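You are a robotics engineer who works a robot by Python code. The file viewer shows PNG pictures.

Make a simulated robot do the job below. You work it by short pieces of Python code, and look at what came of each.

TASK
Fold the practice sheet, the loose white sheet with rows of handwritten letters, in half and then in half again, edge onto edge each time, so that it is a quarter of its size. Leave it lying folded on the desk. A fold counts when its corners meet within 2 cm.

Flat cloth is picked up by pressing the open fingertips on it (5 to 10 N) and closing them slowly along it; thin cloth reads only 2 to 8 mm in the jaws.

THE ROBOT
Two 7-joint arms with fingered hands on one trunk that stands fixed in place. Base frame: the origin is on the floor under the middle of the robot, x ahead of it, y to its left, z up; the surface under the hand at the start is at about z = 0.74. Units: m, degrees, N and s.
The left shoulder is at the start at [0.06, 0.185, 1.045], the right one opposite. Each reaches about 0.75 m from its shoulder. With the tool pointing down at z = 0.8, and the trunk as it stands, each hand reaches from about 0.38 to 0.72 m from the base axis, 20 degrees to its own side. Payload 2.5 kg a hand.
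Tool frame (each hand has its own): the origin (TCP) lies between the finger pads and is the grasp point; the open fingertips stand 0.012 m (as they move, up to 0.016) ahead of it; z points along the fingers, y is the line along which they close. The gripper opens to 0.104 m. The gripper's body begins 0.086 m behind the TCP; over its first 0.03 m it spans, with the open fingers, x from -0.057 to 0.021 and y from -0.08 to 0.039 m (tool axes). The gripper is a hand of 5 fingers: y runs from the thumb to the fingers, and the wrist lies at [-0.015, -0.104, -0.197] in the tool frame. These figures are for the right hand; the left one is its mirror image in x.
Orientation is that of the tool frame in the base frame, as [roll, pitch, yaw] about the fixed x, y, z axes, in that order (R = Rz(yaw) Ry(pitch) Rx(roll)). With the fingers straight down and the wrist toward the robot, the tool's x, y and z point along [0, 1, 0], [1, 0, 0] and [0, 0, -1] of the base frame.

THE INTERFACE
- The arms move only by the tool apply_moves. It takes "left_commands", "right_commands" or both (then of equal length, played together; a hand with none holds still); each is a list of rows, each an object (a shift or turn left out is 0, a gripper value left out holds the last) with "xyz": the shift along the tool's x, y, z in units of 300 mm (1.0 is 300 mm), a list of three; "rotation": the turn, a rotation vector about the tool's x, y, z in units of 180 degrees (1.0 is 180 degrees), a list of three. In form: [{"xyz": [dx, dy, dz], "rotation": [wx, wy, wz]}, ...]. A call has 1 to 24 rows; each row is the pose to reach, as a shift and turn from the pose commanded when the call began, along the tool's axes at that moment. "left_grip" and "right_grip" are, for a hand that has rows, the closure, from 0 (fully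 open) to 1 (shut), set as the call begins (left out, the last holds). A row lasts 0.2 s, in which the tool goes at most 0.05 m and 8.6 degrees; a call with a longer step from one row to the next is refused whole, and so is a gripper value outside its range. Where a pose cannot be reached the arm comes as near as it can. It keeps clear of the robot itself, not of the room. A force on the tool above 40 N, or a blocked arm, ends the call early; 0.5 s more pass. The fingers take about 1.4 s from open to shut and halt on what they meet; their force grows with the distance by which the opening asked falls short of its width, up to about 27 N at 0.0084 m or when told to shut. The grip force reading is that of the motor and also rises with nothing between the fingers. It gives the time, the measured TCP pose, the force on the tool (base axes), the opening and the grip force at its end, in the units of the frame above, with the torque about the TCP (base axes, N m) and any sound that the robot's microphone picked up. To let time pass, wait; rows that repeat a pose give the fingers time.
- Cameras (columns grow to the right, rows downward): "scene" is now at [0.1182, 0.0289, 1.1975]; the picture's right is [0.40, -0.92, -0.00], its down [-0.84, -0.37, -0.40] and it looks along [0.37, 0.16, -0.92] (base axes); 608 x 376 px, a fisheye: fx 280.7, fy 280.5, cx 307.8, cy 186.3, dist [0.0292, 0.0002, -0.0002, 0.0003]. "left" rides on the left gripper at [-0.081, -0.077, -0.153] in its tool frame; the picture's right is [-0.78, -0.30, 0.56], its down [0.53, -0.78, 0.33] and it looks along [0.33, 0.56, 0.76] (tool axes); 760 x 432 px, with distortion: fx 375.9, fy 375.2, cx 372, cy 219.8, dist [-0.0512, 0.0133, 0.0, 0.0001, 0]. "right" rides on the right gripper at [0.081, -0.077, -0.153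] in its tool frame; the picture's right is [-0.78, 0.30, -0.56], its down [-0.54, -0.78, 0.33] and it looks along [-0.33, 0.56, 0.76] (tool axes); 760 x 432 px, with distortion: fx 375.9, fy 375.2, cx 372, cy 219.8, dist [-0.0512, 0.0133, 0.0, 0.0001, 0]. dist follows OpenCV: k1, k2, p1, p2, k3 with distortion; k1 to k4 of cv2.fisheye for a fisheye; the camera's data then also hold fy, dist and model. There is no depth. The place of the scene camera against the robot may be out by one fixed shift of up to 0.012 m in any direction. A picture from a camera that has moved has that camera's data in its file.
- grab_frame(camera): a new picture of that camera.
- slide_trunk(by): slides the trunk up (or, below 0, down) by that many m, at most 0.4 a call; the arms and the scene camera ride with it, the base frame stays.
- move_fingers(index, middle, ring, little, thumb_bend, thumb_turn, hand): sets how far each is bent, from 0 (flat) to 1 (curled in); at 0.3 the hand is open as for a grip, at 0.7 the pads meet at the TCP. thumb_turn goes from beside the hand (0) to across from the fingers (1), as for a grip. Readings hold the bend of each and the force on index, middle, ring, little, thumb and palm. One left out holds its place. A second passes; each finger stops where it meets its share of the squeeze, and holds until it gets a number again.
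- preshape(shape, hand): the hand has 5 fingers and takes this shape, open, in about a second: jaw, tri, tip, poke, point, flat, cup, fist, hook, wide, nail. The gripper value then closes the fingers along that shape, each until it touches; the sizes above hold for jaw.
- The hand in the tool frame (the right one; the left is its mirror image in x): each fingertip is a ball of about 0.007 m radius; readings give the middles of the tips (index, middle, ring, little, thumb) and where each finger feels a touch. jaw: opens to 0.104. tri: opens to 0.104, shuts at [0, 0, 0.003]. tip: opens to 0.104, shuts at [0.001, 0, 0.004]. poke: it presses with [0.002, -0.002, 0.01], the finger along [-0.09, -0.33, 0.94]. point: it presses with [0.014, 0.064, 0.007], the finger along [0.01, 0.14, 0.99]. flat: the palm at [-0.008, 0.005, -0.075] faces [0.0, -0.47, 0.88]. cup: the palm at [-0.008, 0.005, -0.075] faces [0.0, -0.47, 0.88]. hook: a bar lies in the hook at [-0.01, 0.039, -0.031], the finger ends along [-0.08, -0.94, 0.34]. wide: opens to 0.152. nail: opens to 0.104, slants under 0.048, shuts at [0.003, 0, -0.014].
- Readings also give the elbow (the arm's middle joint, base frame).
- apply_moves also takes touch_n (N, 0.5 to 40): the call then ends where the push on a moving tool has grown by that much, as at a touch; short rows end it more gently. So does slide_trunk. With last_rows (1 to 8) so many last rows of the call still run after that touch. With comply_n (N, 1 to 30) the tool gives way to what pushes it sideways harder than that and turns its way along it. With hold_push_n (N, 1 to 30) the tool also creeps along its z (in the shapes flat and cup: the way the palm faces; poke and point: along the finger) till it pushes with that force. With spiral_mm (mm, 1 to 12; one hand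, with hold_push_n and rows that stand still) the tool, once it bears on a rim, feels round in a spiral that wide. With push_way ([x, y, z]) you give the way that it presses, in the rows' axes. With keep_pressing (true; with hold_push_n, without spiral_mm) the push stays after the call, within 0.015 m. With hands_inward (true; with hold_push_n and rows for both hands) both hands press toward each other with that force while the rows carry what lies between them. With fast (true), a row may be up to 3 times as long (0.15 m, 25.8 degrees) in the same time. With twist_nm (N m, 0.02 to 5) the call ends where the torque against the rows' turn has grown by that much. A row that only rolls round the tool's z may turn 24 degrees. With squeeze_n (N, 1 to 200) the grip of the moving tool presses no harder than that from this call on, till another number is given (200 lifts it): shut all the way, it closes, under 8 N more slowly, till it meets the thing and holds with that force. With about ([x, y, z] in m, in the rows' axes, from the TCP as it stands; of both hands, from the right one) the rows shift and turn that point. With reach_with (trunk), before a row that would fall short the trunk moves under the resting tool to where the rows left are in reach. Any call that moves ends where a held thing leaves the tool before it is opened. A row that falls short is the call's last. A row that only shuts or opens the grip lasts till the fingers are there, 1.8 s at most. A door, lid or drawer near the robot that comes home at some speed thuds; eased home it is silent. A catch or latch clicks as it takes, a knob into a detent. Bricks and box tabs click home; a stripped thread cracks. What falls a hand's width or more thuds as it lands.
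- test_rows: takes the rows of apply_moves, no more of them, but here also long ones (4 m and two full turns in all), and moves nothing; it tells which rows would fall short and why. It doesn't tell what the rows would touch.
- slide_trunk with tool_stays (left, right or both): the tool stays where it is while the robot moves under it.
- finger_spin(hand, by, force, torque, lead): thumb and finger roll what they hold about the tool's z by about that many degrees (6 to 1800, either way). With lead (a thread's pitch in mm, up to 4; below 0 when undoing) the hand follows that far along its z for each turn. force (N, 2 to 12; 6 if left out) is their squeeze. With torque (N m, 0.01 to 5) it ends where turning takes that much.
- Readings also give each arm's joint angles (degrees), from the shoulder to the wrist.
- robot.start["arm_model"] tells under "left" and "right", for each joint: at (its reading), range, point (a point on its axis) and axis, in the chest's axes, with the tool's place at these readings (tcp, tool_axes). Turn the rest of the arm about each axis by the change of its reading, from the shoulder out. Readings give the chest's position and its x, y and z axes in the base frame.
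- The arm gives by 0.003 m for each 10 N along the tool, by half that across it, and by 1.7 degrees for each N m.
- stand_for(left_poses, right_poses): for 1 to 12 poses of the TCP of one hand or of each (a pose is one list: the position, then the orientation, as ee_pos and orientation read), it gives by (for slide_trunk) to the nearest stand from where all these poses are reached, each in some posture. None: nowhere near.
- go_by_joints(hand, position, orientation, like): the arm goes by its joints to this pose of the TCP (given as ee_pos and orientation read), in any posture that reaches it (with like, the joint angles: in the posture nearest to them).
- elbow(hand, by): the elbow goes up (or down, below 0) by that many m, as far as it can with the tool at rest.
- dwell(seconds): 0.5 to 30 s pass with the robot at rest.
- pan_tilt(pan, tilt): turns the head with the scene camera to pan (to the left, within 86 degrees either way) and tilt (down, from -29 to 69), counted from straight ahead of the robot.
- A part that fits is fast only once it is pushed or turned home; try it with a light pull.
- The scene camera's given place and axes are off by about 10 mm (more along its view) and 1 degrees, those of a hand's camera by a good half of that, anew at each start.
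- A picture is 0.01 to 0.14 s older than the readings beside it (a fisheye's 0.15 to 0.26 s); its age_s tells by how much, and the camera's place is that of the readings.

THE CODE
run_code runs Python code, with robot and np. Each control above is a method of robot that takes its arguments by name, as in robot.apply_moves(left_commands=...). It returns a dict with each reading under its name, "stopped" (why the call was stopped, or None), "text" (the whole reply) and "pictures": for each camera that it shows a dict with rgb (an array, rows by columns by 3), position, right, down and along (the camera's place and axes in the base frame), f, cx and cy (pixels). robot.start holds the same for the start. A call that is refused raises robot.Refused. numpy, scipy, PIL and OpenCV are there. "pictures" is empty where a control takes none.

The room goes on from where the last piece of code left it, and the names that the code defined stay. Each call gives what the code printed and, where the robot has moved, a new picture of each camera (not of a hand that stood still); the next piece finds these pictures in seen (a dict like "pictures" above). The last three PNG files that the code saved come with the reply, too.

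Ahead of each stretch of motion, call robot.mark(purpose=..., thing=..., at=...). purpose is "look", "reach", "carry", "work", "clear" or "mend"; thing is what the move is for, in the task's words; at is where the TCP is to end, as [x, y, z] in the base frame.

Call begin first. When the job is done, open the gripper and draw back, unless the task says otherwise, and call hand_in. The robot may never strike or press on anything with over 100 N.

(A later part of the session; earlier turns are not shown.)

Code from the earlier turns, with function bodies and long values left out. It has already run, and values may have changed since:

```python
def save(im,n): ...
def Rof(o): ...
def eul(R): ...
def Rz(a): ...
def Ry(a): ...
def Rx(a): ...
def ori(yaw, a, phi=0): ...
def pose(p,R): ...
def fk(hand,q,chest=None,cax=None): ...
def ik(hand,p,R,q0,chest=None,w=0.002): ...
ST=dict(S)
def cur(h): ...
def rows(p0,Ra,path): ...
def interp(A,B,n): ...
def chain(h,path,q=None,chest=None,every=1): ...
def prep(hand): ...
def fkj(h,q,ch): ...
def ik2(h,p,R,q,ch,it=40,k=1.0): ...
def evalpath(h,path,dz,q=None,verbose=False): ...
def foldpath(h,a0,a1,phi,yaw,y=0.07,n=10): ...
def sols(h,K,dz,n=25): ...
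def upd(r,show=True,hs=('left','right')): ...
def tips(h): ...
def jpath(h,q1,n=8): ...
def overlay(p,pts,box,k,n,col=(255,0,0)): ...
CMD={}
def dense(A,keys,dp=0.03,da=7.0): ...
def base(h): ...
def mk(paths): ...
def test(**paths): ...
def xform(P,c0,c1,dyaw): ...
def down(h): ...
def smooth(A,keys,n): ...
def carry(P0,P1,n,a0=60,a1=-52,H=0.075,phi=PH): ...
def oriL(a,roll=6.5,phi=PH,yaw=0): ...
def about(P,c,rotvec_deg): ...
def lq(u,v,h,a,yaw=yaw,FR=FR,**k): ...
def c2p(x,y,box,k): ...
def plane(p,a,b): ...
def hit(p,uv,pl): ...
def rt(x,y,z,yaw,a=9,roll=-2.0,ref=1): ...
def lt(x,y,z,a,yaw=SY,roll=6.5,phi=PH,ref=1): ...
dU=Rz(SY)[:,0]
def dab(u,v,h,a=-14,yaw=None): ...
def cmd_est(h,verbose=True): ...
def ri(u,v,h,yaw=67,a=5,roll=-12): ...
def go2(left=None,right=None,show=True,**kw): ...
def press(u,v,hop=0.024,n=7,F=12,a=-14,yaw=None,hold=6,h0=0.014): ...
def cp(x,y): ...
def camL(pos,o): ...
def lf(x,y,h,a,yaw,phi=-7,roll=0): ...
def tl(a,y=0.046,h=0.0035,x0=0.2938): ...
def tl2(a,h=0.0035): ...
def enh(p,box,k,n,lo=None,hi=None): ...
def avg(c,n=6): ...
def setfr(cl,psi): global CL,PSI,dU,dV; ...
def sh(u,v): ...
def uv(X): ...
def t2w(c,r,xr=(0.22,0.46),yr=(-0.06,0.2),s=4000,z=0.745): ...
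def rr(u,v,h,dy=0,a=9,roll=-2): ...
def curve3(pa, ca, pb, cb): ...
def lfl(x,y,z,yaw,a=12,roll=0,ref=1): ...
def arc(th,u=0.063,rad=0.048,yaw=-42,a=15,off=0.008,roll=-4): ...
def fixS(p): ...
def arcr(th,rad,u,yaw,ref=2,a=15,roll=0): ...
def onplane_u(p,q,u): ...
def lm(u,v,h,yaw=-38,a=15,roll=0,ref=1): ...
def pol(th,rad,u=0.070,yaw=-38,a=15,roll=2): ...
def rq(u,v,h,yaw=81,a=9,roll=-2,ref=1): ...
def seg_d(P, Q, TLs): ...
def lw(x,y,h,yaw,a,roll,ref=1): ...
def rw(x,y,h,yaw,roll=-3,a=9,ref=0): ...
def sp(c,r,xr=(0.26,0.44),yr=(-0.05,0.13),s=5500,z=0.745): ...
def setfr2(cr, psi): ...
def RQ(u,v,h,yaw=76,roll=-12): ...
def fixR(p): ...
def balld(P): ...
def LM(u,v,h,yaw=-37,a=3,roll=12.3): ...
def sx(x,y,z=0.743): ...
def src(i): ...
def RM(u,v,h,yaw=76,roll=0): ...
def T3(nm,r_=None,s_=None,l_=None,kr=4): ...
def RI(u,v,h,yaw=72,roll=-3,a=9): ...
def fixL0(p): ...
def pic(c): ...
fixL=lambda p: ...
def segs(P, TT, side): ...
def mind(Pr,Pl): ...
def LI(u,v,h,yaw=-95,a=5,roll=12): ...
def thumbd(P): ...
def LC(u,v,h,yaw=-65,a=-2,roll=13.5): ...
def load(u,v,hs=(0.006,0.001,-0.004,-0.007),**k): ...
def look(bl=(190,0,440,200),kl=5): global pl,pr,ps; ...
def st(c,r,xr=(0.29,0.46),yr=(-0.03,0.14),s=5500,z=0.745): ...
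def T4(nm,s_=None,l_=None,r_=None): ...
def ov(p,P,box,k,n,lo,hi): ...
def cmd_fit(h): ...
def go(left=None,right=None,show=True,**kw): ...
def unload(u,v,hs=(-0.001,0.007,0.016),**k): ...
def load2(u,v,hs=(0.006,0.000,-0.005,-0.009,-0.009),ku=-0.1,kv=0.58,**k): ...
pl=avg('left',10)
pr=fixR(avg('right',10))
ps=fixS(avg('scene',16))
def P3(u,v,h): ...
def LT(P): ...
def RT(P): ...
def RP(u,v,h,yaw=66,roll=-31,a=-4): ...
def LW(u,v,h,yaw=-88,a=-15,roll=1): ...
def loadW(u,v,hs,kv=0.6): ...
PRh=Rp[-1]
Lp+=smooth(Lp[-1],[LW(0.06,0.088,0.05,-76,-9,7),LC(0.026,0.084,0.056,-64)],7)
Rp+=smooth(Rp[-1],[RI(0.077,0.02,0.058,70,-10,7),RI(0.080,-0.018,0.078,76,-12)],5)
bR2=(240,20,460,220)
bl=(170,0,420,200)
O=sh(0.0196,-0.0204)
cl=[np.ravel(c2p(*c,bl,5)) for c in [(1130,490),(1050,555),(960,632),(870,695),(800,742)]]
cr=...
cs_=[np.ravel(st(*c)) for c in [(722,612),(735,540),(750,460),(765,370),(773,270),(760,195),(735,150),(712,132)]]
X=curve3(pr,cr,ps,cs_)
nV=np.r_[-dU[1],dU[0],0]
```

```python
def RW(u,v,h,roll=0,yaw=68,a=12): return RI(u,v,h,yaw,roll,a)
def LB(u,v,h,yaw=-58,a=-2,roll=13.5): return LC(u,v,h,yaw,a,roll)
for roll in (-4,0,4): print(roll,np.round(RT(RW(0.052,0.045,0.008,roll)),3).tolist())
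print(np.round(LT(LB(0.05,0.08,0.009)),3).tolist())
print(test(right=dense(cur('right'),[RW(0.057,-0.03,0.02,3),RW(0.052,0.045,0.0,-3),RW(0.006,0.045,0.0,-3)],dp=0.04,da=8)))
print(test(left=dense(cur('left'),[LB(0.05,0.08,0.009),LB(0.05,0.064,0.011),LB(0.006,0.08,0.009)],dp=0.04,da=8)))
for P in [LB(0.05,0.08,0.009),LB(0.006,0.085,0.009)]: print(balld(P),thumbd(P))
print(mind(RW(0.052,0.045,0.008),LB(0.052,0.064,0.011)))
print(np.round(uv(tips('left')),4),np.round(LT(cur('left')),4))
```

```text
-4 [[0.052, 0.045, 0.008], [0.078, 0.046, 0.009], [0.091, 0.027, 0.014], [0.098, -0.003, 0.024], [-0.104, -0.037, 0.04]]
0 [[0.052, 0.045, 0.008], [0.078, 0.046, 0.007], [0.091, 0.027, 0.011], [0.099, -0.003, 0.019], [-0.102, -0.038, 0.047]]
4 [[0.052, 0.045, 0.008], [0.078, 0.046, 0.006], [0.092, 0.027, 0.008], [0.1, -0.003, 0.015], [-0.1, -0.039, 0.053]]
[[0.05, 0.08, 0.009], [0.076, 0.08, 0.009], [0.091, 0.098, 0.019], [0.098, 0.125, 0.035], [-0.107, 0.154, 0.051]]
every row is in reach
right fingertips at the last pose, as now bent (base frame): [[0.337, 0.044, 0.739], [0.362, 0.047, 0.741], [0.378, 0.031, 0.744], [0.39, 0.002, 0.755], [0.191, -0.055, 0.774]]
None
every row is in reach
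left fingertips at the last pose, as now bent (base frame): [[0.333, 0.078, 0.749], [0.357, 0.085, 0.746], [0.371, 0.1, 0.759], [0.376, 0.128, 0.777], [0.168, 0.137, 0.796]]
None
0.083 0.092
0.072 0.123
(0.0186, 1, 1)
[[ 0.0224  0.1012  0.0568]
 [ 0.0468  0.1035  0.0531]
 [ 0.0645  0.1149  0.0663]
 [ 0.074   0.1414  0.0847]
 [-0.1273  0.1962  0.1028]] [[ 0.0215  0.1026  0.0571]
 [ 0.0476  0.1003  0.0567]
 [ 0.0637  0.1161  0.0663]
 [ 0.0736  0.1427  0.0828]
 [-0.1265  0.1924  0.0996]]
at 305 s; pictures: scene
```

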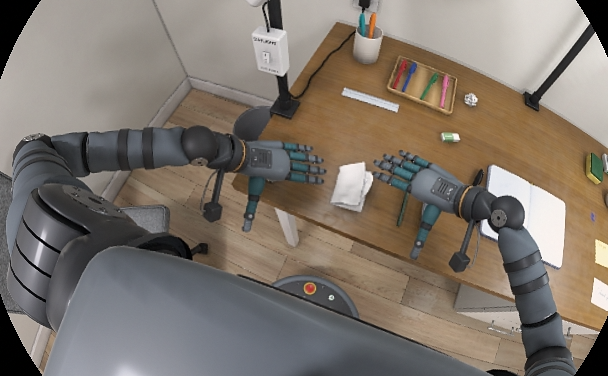

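```python
def LB(u,v,h,yaw=-58,a=-2,roll=15): return LC(u,v,h,yaw,a,roll)
Lp=smooth(CMD['left'],[LB(0.042,0.094,0.030),LB(0.049,0.085,0.013),LB(0.050,0.0815,0.008)],8)
Rp=smooth(CMD['right'],[RW(0.062,-0.036,0.050,-5,72),RW(0.057,-0.030,0.025,1,69),RW(0.057,-0.021,0.0185,2)],8)
print(test(left=Lp,right=Rp))
robot.mark(purpose='mend',thing='practice sheet',at=[float(x) for x in Rp[-1][0]])
go2(left=Lp,right=Rp)
bR2=(270,0,490,200);bl=(190,0,440,200)
look(bl)
```

```text
every row is in reach
left fingertips at the last pose, as now bent (base frame): [[0.377, 0.084, 0.748], [0.401, 0.092, 0.745], [0.415, 0.106, 0.759], [0.418, 0.134, 0.778], [0.21, 0.144, 0.791]]
right fingertips at the last pose, as now bent (base frame): [[0.396, -0.015, 0.759], [0.421, -0.012, 0.758], [0.437, -0.029, 0.76], [0.449, -0.058, 0.769], [0.253, -0.116, 0.802]]
None
stopped: None t 307.5 chest [0.0026, 0.0014, 1.168]
left [0.3381, 0.1761, 0.7302] [-178.3, -14.2, 32.2] F [-0.1, 0.7, 0.9] w 0.1676 g 0.3 ff [0.0, 0.8, 0.0, 0.0, 0.0, 0.0] q [7.8, 60.4, -51.4, 115.8, 30.6, -34.9, -4.8]
right [0.3723, -0.0983, 0.7202] [168.7, -1.6, 158.5] F [-0.3, 0.6, -0.1] w 0.1653 g 0.2 ff [0.0, 0.1, 0.0, 0.0, 0.1, 0.1] q [10.9, 39.7, -36.7, 91.8, -98.9, 46.3, 120.3]
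R [[0.0569, -0.0206, 0.017], [0.0818, -0.0194, 0.0165]] [-0.3, 0.6, -0.1]
L [[0.0496, 0.0802, 0.0083], [0.0736, 0.0848, 0.0054], [0.0898, 0.098, 0.0188]] [-0.1, 0.7, 0.9]
at 307 s; pictures: scene, right, left, r.png, s.png, l.png
```

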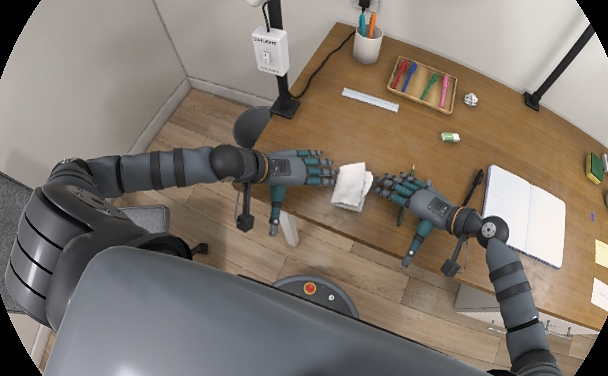

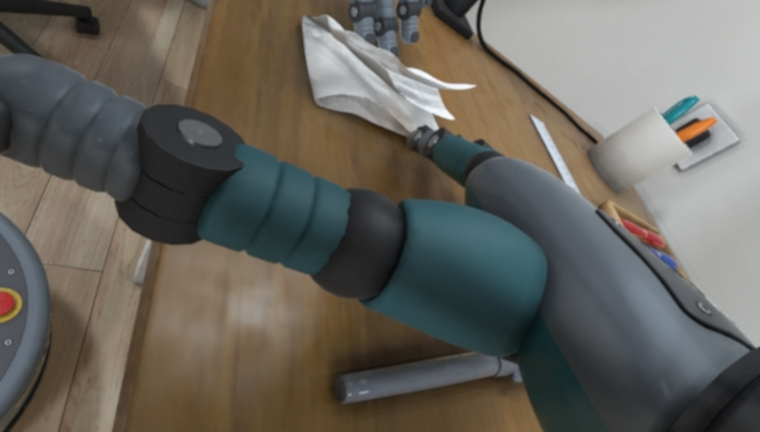

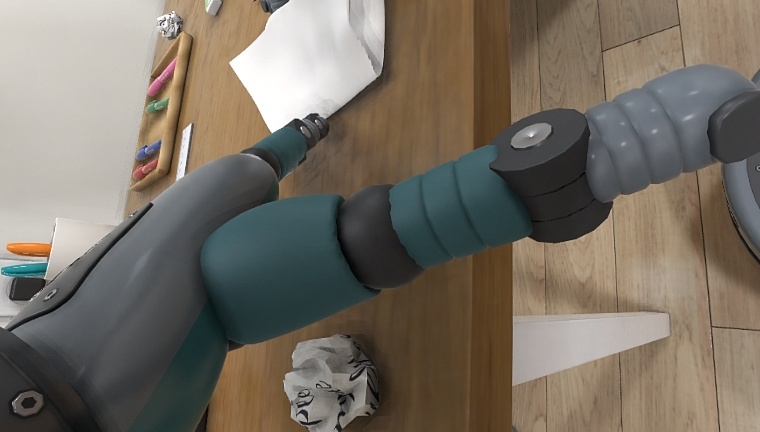

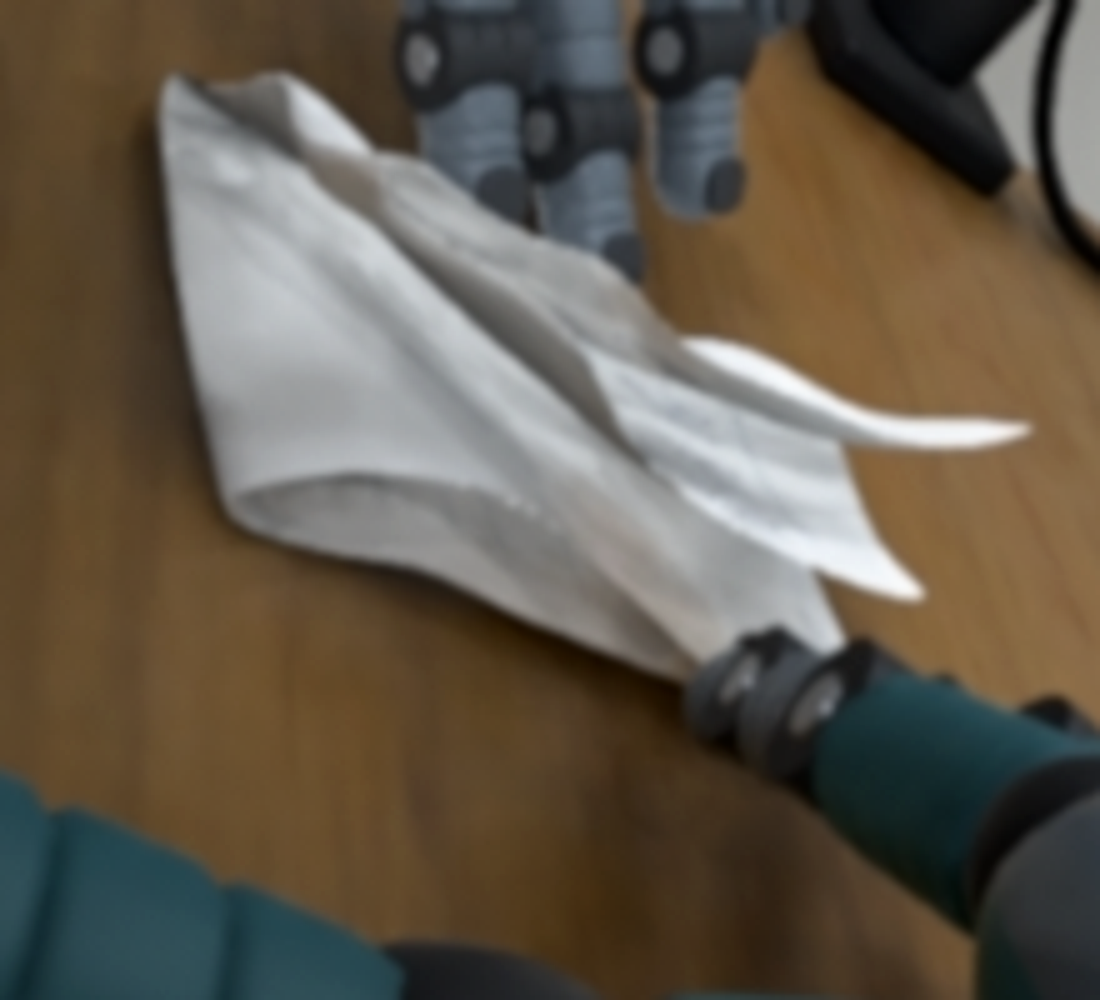

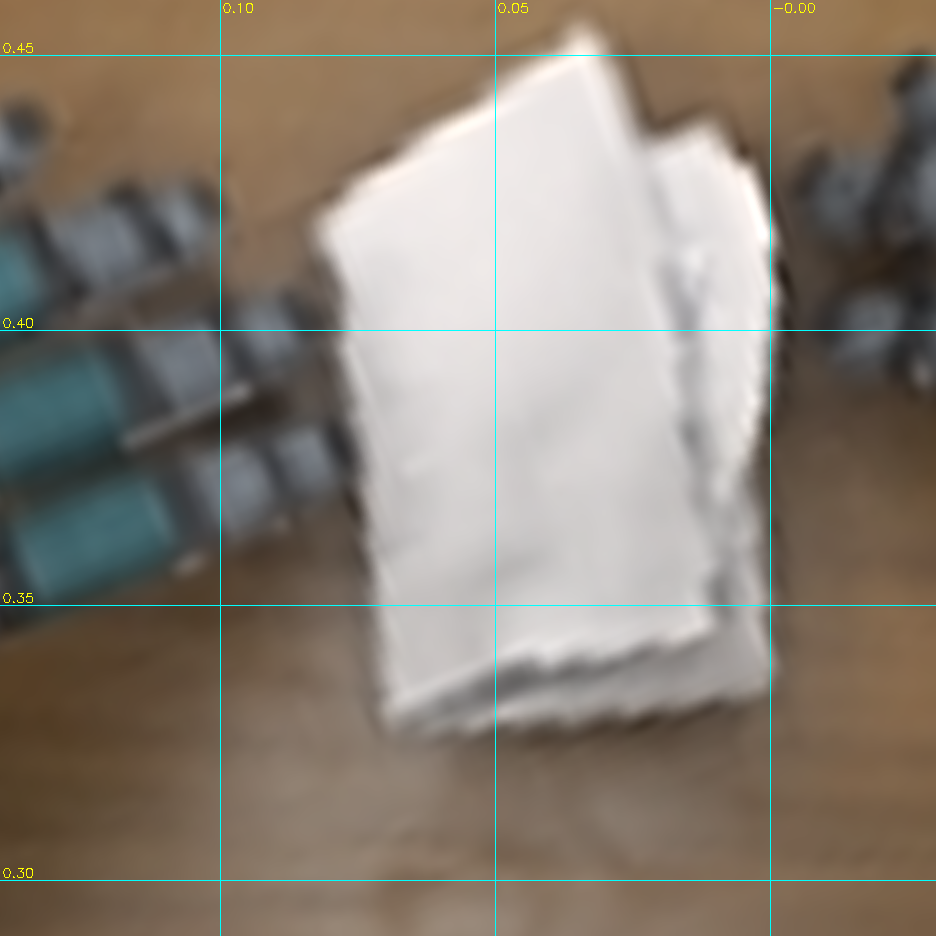

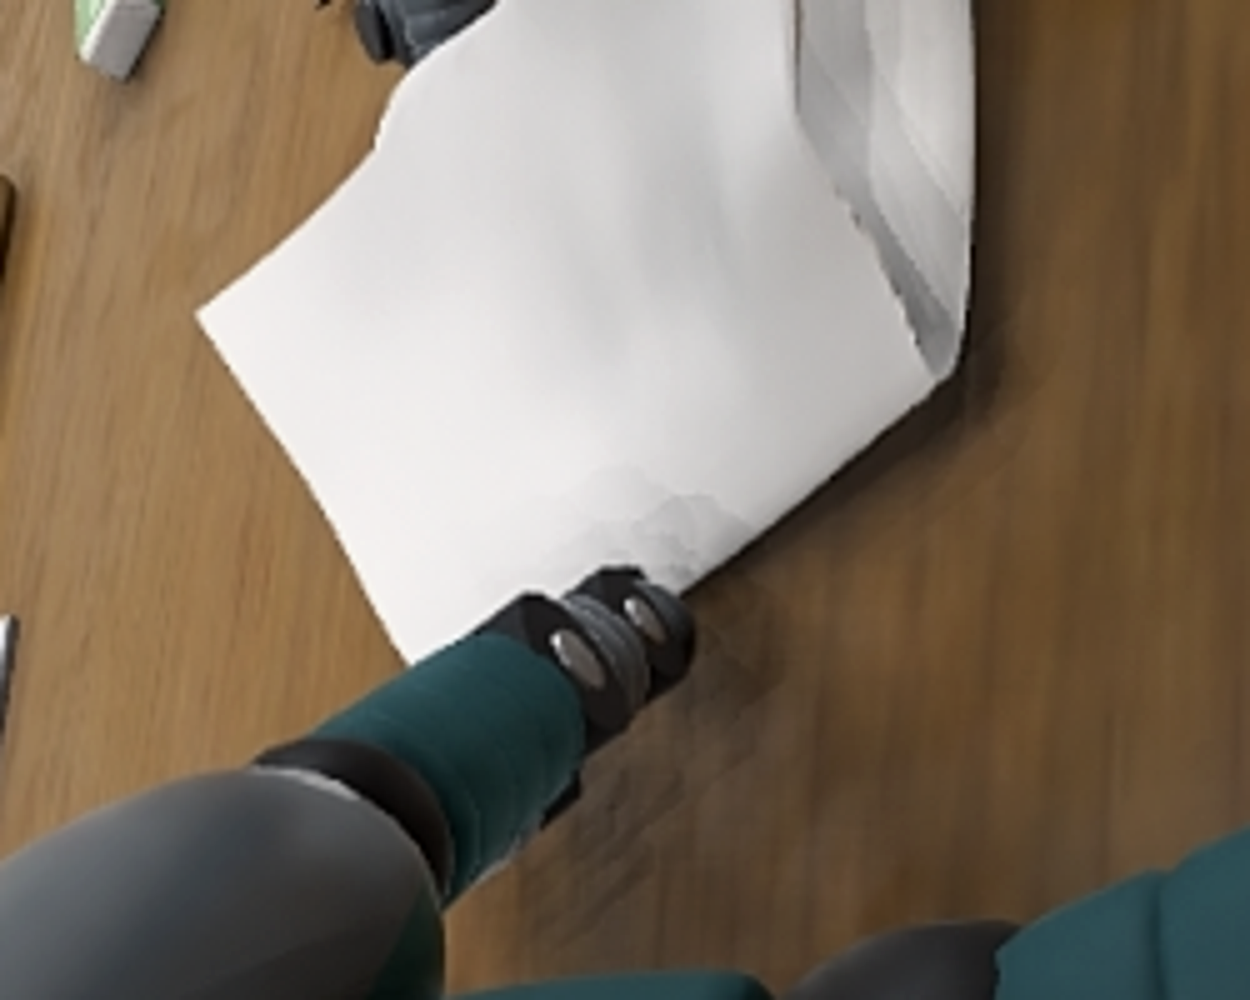

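```python
T4('UL',s_=(712,132),r_=(925,598))
T4('LL',s_=(580,25),l_=(196,315),r_=(1032,428))
T4('CR',s_=(768,692),r_=(232,515))
cr=[np.ravel(c2p(*c,bR2,5)) for c in [(590,360),(620,430),(660,475),(730,530),(810,570),(870,590),(920,598)]]
cs_=[np.ravel(st(*c)) for c in [(722,612),(735,540),(750,460),(765,370),(773,270),(760,195),(735,150),(712,132)]]
X=curve3(pr,cr,ps,cs_);print('UL edge');print(np.round(np.c_[uv(X[:,:3]),X[:,3]],4))
for c in [(232,515),(290,482),(380,475),(470,488),(550,525),(620,590),(690,660)]:
    print([np.round(uv(hit(pr,c2p(*c,bR2,5),(nV,np.r_[sh(0.05,v),0.74])))[0],4).tolist() for v in (0.0,0.005)])
print('LR edge')
for c in [(300,545),(410,565),(540,625),(680,680)]:
    print([np.round(uv(hit(pr,c2p(*c,bR2,5),(nV,np.r_[sh(0.05,v),0.74])))[0],4).tolist() for v in (-0.002,0.002)])
```

```text
UL [0.0897 0.0013 0.027 ] [array([ 0.4, -0.4]), array([-1.7, -0.6])]
LL [0.1014 0.0222 0.0449] [array([ 0.9, -0.6]), array([0.9, 0.4]), array([-2.5, -1.8])]
CR [0.0009 0.0006 0.0005] [array([ 0.2, -0.4]), array([-1.6, -0.4])]
UL edge
[[ 0.0272  0.0027  0.0345  0.1132]
 [ 0.0348  0.0007  0.0298  0.1307]
 [ 0.0418 -0.0013  0.028   0.0164]
 [ 0.0531 -0.0039  0.027   0.0398]
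 [ 0.0653 -0.0057  0.0277  0.013 ]
 [ 0.076  -0.005   0.0283  0.041 ]
 [ 0.0896  0.0014  0.0266  2.657 ]]
[[0.0014, 0.0, 0.0011], [0.0044, 0.005, -0.0025]]
[[0.0048, 0.0, 0.0079], [0.0079, 0.005, 0.0045]]
[[0.0134, 0.0, 0.013], [0.0167, 0.005, 0.0098]]
[[0.0237, 0.0, 0.0159], [0.0274, 0.005, 0.0128]]
[[0.0357, 0.0, 0.0156], [0.0398, 0.005, 0.0125]]
[[0.0505, 0.0, 0.0112], [0.055, 0.005, 0.0079]]
[[0.0676, 0.0, 0.0056], [0.0726, 0.005, 0.0021]]
LR edge
[[0.0094, -0.002, 0.0021], [0.012, 0.002, -0.0008]]
[[0.0226, -0.002, 0.0049], [0.0256, 0.002, 0.0021]]
[[0.0431, -0.002, 0.0036], [0.0466, 0.002, 0.0008]]
[[0.0669, -0.002, 0.0036], [0.071, 0.002, 0.0007]]
at 307 s; pictures: none, as the robot has not moved
```

```python
PLb=Lp[-1]
Rp=[RW(0.057,-0.013,0.0188,2),RW(0.057,-0.005,0.0188,2),RW(0.057,0.003,0.018,2),RW(0.0565,0.011,0.016,1),RW(0.056,0.019,0.0145,1),RW(0.055,0.026,0.0135,0)]
go2(left=[PLb]*len(Rp),right=Rp)
look(bl)
```

```text
stopped: None t 309.1 chest [0.0025, 0.0017, 1.1679]
left [0.3381, 0.176, 0.73] [-178.3, -14.2, 32.2] F [0.4, -0.4, 1.0] w 0.1676 g 0.3 ff [0.0, 0.6, 0.0, 0.1, 0.1, 0.0] q [7.8, 60.4, -51.4, 115.7, 30.6, -34.9, -4.9]
right [0.3657, -0.0521, 0.7162] [168.4, 0.2, 158.6] F [0.5, -0.2, -0.1] w 0.1653 g 0.1 ff [0.1, 0.0, 0.0, 0.0, 0.0, 0.1] q [10.8, 34.7, -40.6, 94.7, -110.5, 43.3, 129.1]
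R [[0.0543, 0.0264, 0.0132], [0.0792, 0.0277, 0.0134]] [0.5, -0.2, -0.1]
L [[0.0495, 0.0801, 0.0081], [0.0736, 0.0847, 0.0052], [0.0898, 0.0979, 0.0186]] [0.4, -0.4, 1.0]
at 309 s; pictures: scene, right, r.png, s.png, l.png
```

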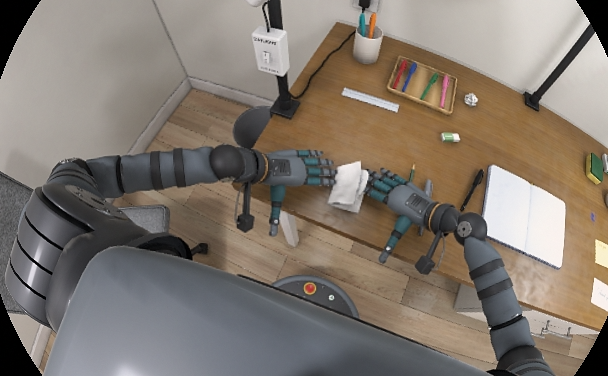

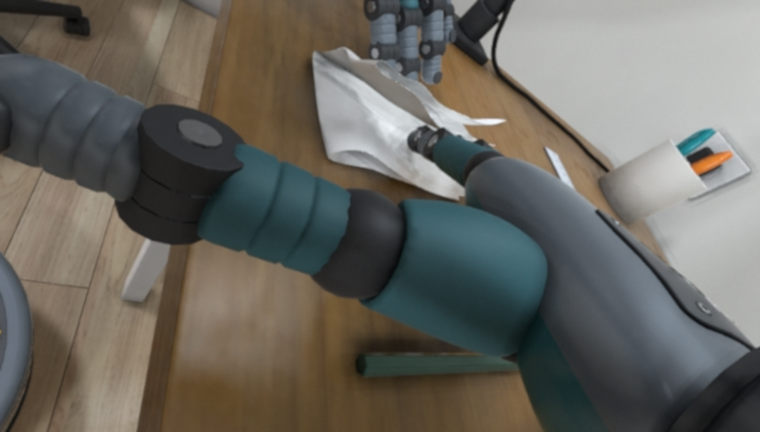

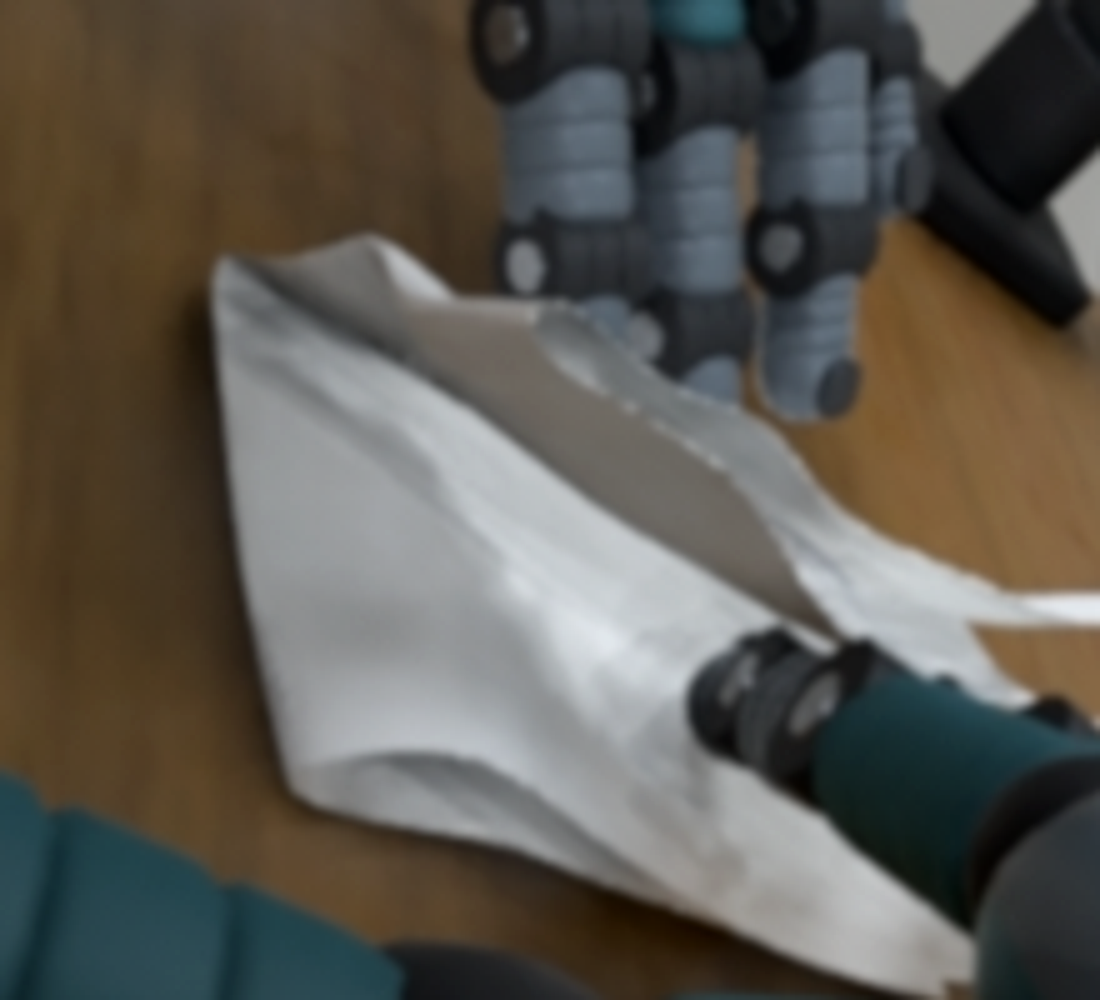

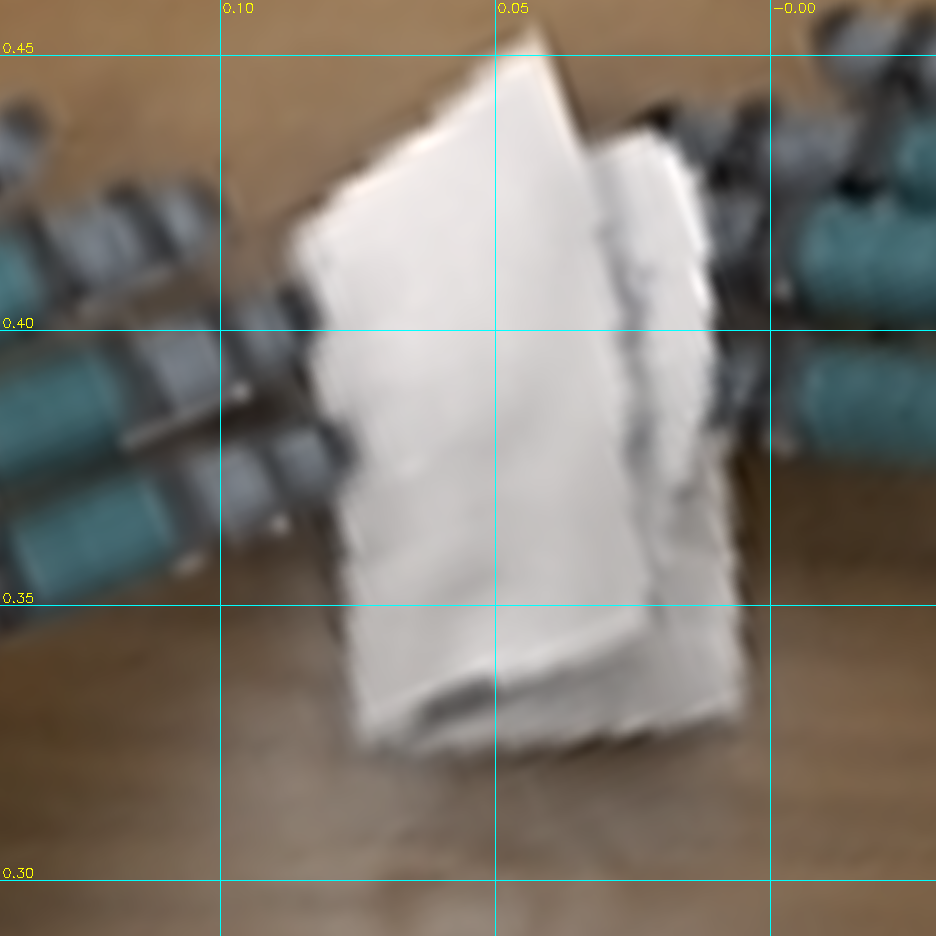

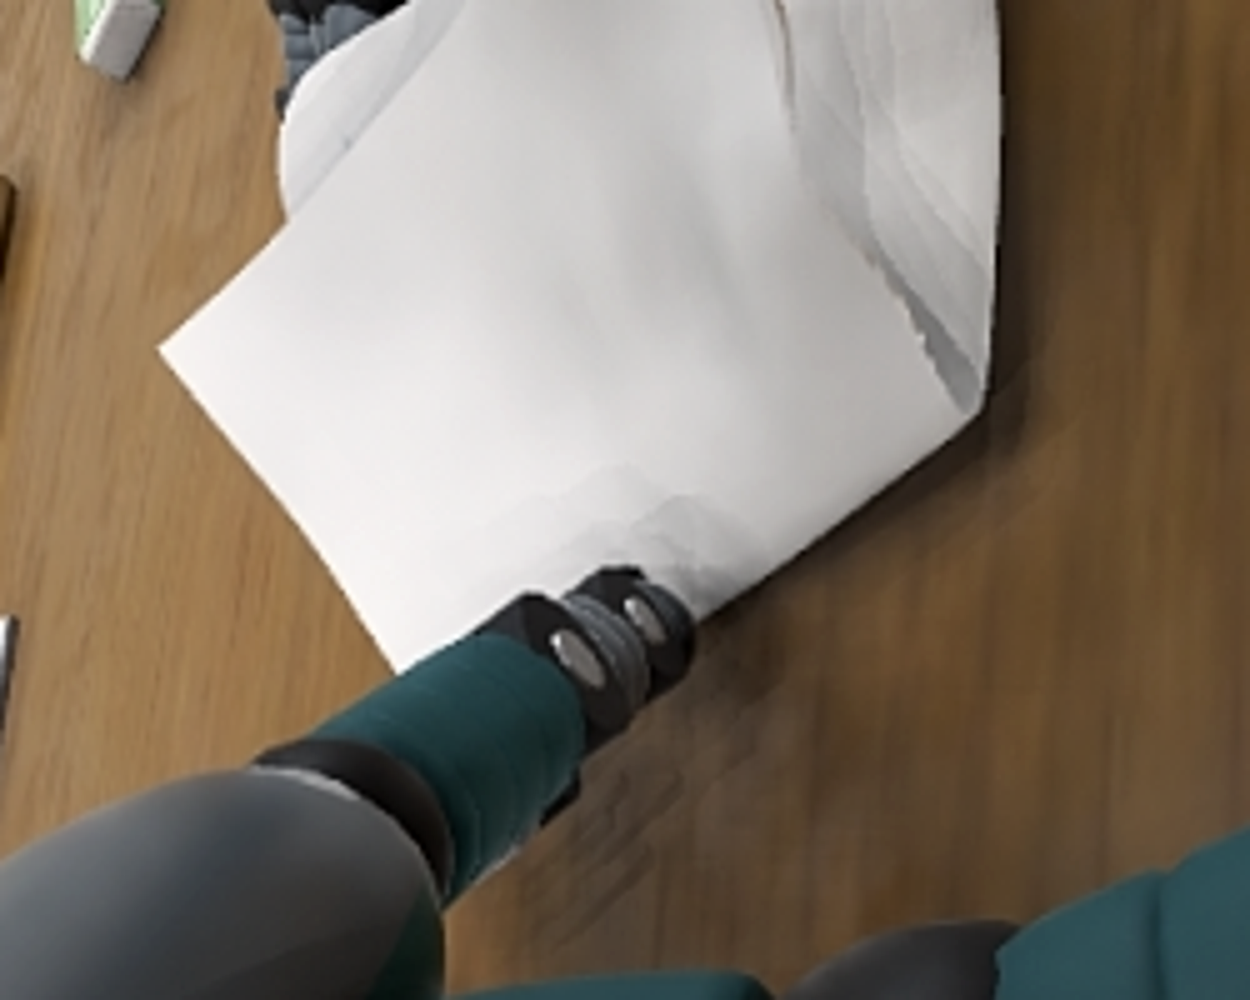

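```python
T4('apex',s_=(360,748),l_=(978,412),r_=(222,256))
T4('CR',s_=(745,715),r_=(292,795))
Rp=[RW(0.054,0.033,0.0125,0),RW(0.053,0.040,0.0115,-1),RW(0.052,0.046,0.0105,-2),RW(0.051,0.050,0.009,-2),RW(0.050,0.050,0.004,-3),RW(0.049,0.049,-0.001,-3),RW(0.049,0.049,-0.001,-3)]
go2(left=[PLb]*len(Rp),right=Rp);PRh=Rp[-1]
look(bl)
```

```text
apex [-0.0039  0.0754  0.0077] [array([ 0.3, -0.1]), array([0.1, 0.7]), array([-1. , -0.9])]
CR [-0.0021  0.005  -0.0016] [array([ 0.3, -0.3]), array([-1.8, -0.6])]
stopped: None t 310.9 chest [0.0022, 0.0016, 1.168]
left [0.3382, 0.1759, 0.73] [-178.3, -14.2, 32.2] F [0.3, 0.0, -0.1] w 0.1676 g 0.2 ff [0.1, 0.7, 0.1, 0.0, 0.1, 0.0] q [7.9, 60.3, -51.4, 115.6, 30.7, -34.9, -4.9]
right [0.3595, -0.0313, 0.7057] [167.5, 3.4, 158.1] F [1.2, -1.6, 4.3] w 0.1659 g 0.2 ff [0.3, 0.1, 0.1, 0.1, 0.1, 0.1] q [8.3, 31.6, -42.1, 95.1, -117.9, 38.8, 130.9]
R [[0.0497, 0.0502, 0.0065], [0.074, 0.0494, 0.0072]] [1.2, -1.6, 4.3]
L [[0.0496, 0.0799, 0.0081], [0.0737, 0.0846, 0.0052], [0.0899, 0.0978, 0.0186]] [0.3, 0.0, -0.1]
at 311 s; pictures: scene, right, r.png, s.png, l.png
```

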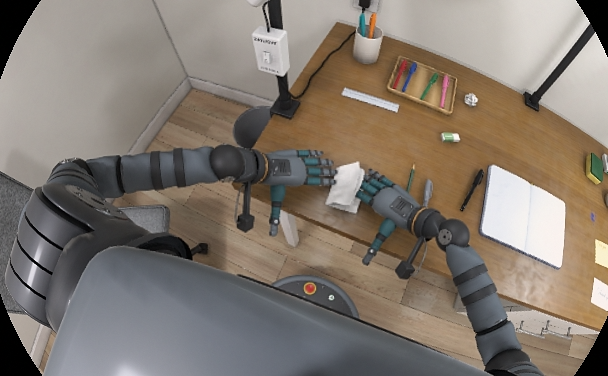

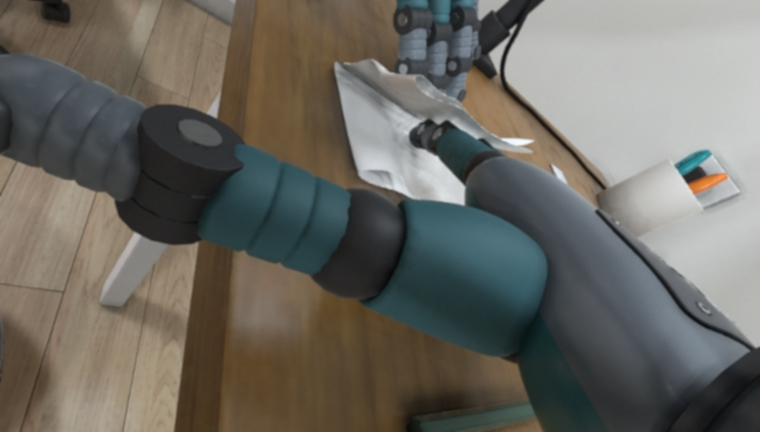

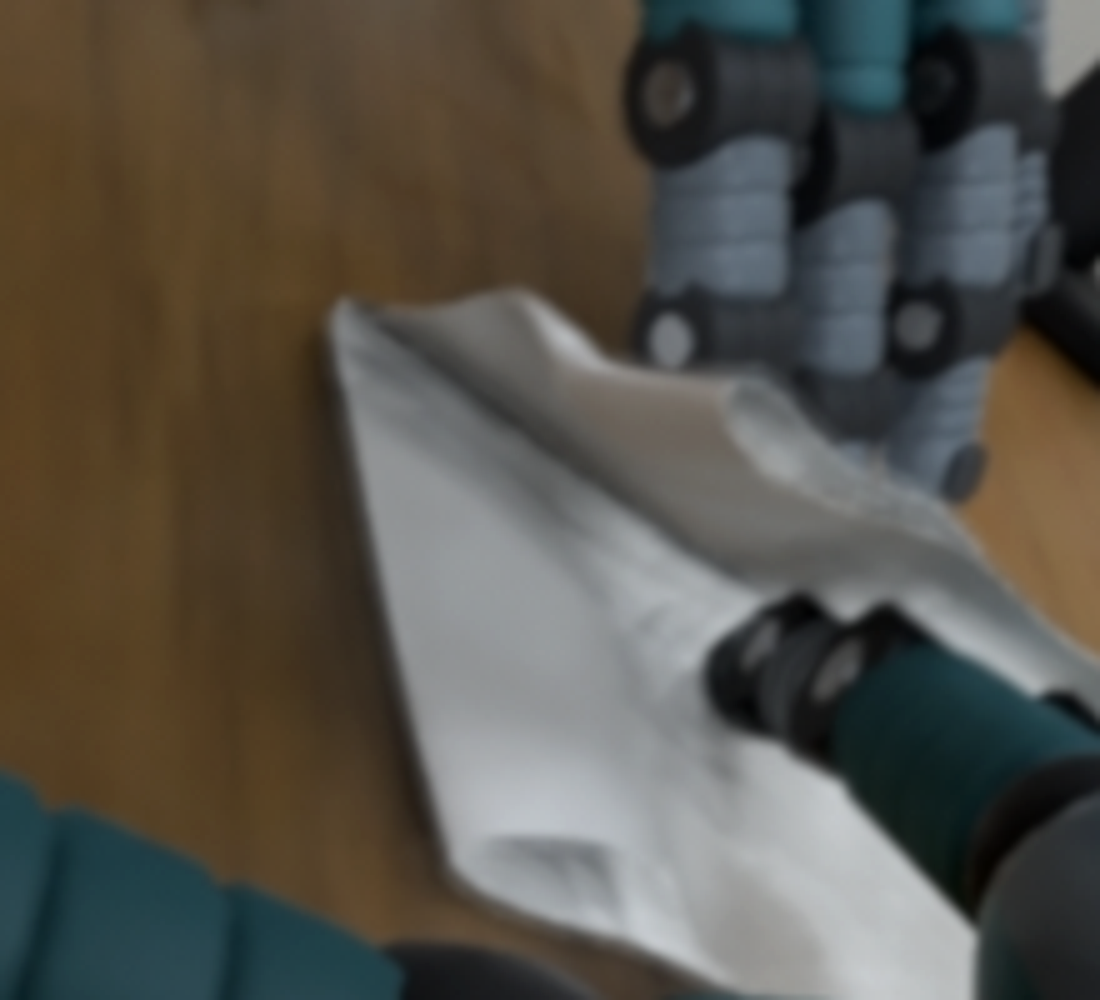

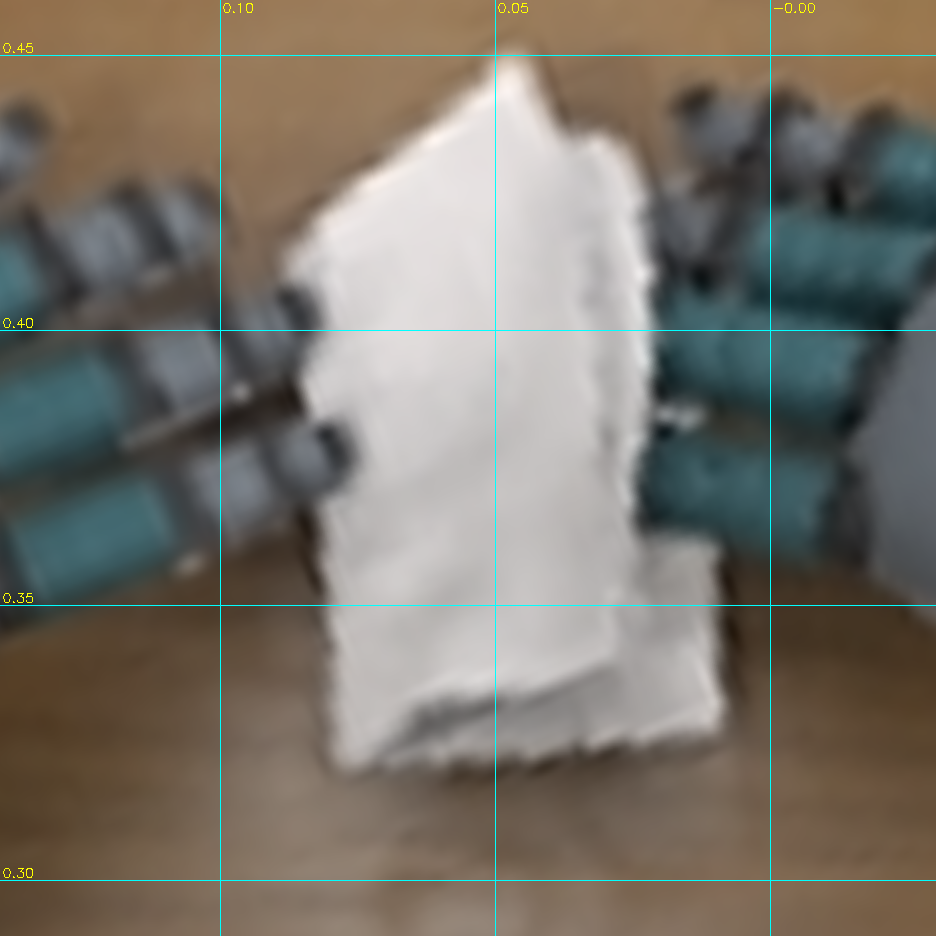

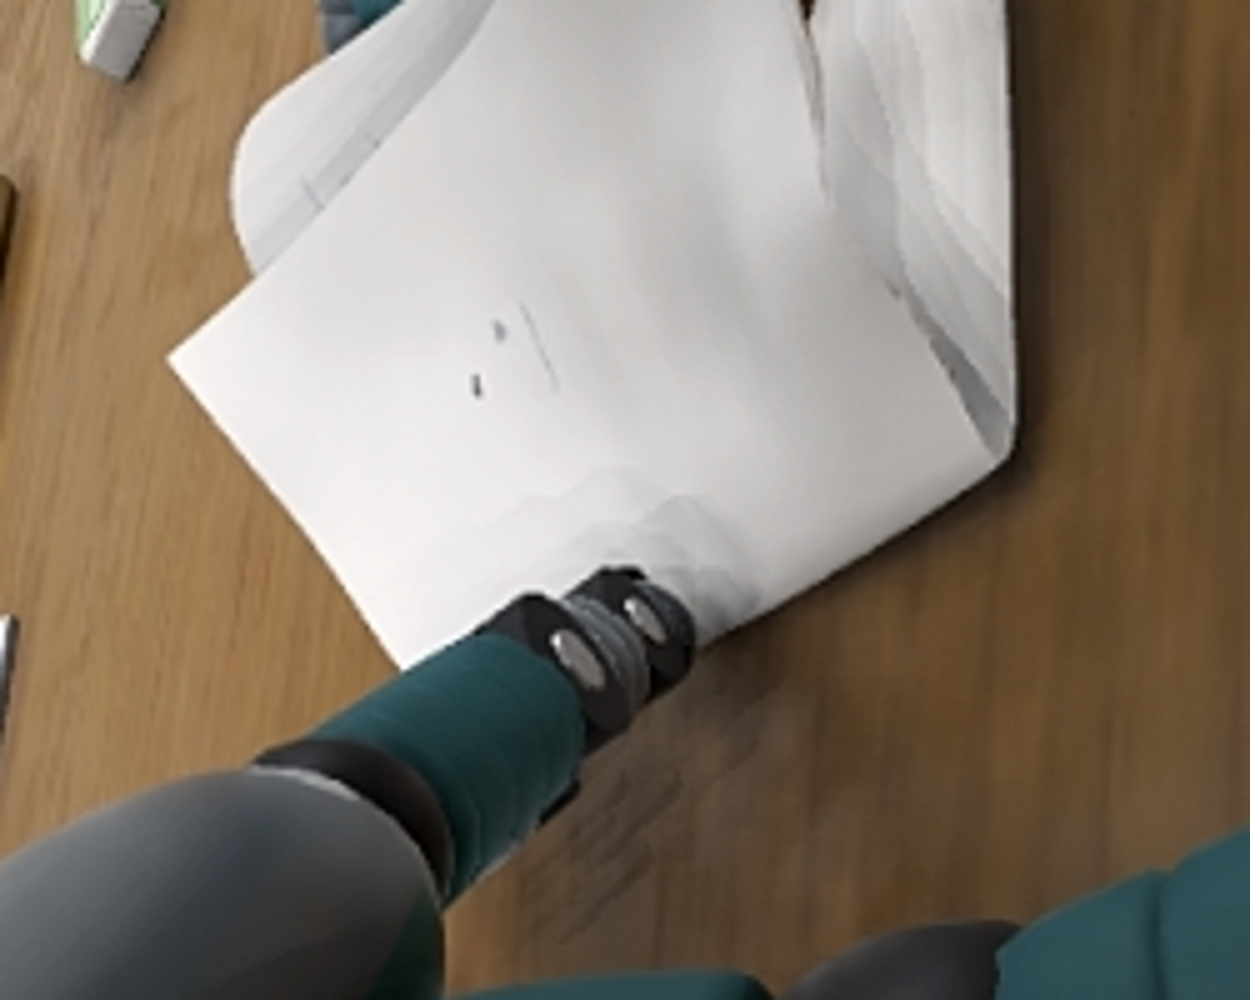

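```python
def LB(u,v,h,yaw=-68,a=-2,roll=20): return LC(u,v,h,yaw,a,roll)
Lp=[LB(0.049,0.083,0.012,-61,-2,16),LB(0.047,0.089,0.012,-65,-2,19),LB(0.045,0.092,0.009),LB(0.044,0.091,0.0065),LB(0.044,0.091,0.0065)]
PRh=RW(0.0485,0.0485,-0.004,-4)
go2(left=Lp,right=[PRh]*len(Lp))
look(bl)
```

```text
stopped: stopped in row 3 (left hand): the held thing left the tool; the commanded pose is now the measured one t 312.2 chest [0.0023, 0.0016, 1.1679]
left [0.3431, 0.1818, 0.7349] [-178.0, -16.3, 27.9] F [-0.7, 0.3, -0.8] w 0.1676 g 0.1 ff [0.0, 0.0, 0.0, 0.1, 0.0, 0.0] q [10.4, 62.5, -53.6, 115.4, 34.2, -32.6, -10.7]
right [0.3607, -0.0276, 0.7095] [165.8, 3.8, 158.0] F [-0.9, -0.4, 3.7] w 0.1639 g 0.4 ff [0.3, 0.0, 0.0, 0.0, 0.1, 0.1] q [7.7, 31.9, -41.9, 95.6, -116.4, 37.5, 129.2]
stopped: None t 313.4 chest [0.0014, 0.0009, 1.1671]
left [0.3503, 0.1913, 0.7307] [-178.4, -19.7, 22.5] F [0.4, -0.1, 0.6] w 0.1676 g 0.0 ff [0.2, 0.2, 0.0, 0.1, 0.1, 0.0] q [13.0, 64.2, -57.2, 112.3, 37.8, -26.4, -19.3]
right [0.3615, -0.0302, 0.7038] [165.7, 3.4, 157.9] F [0.7, 1.0, 9.7] w 0.1651 g 0.3 ff [1.1, 0.1, 0.0, 0.0, 0.1, 0.0] q [7.9, 31.5, -42.0, 94.0, -114.8, 37.1, 127.6]
R [[0.0502, 0.0491, 0.0049], [0.075, 0.049, 0.0075]] [0.7, 1.0, 9.7]
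L [[0.0453, 0.0902, 0.0073], [0.07, 0.0907, 0.0067], [0.0868, 0.1006, 0.0219]] [0.4, -0.1, 0.6]
at 314 s; pictures: scene, left, r.png, s.png, l.png
```

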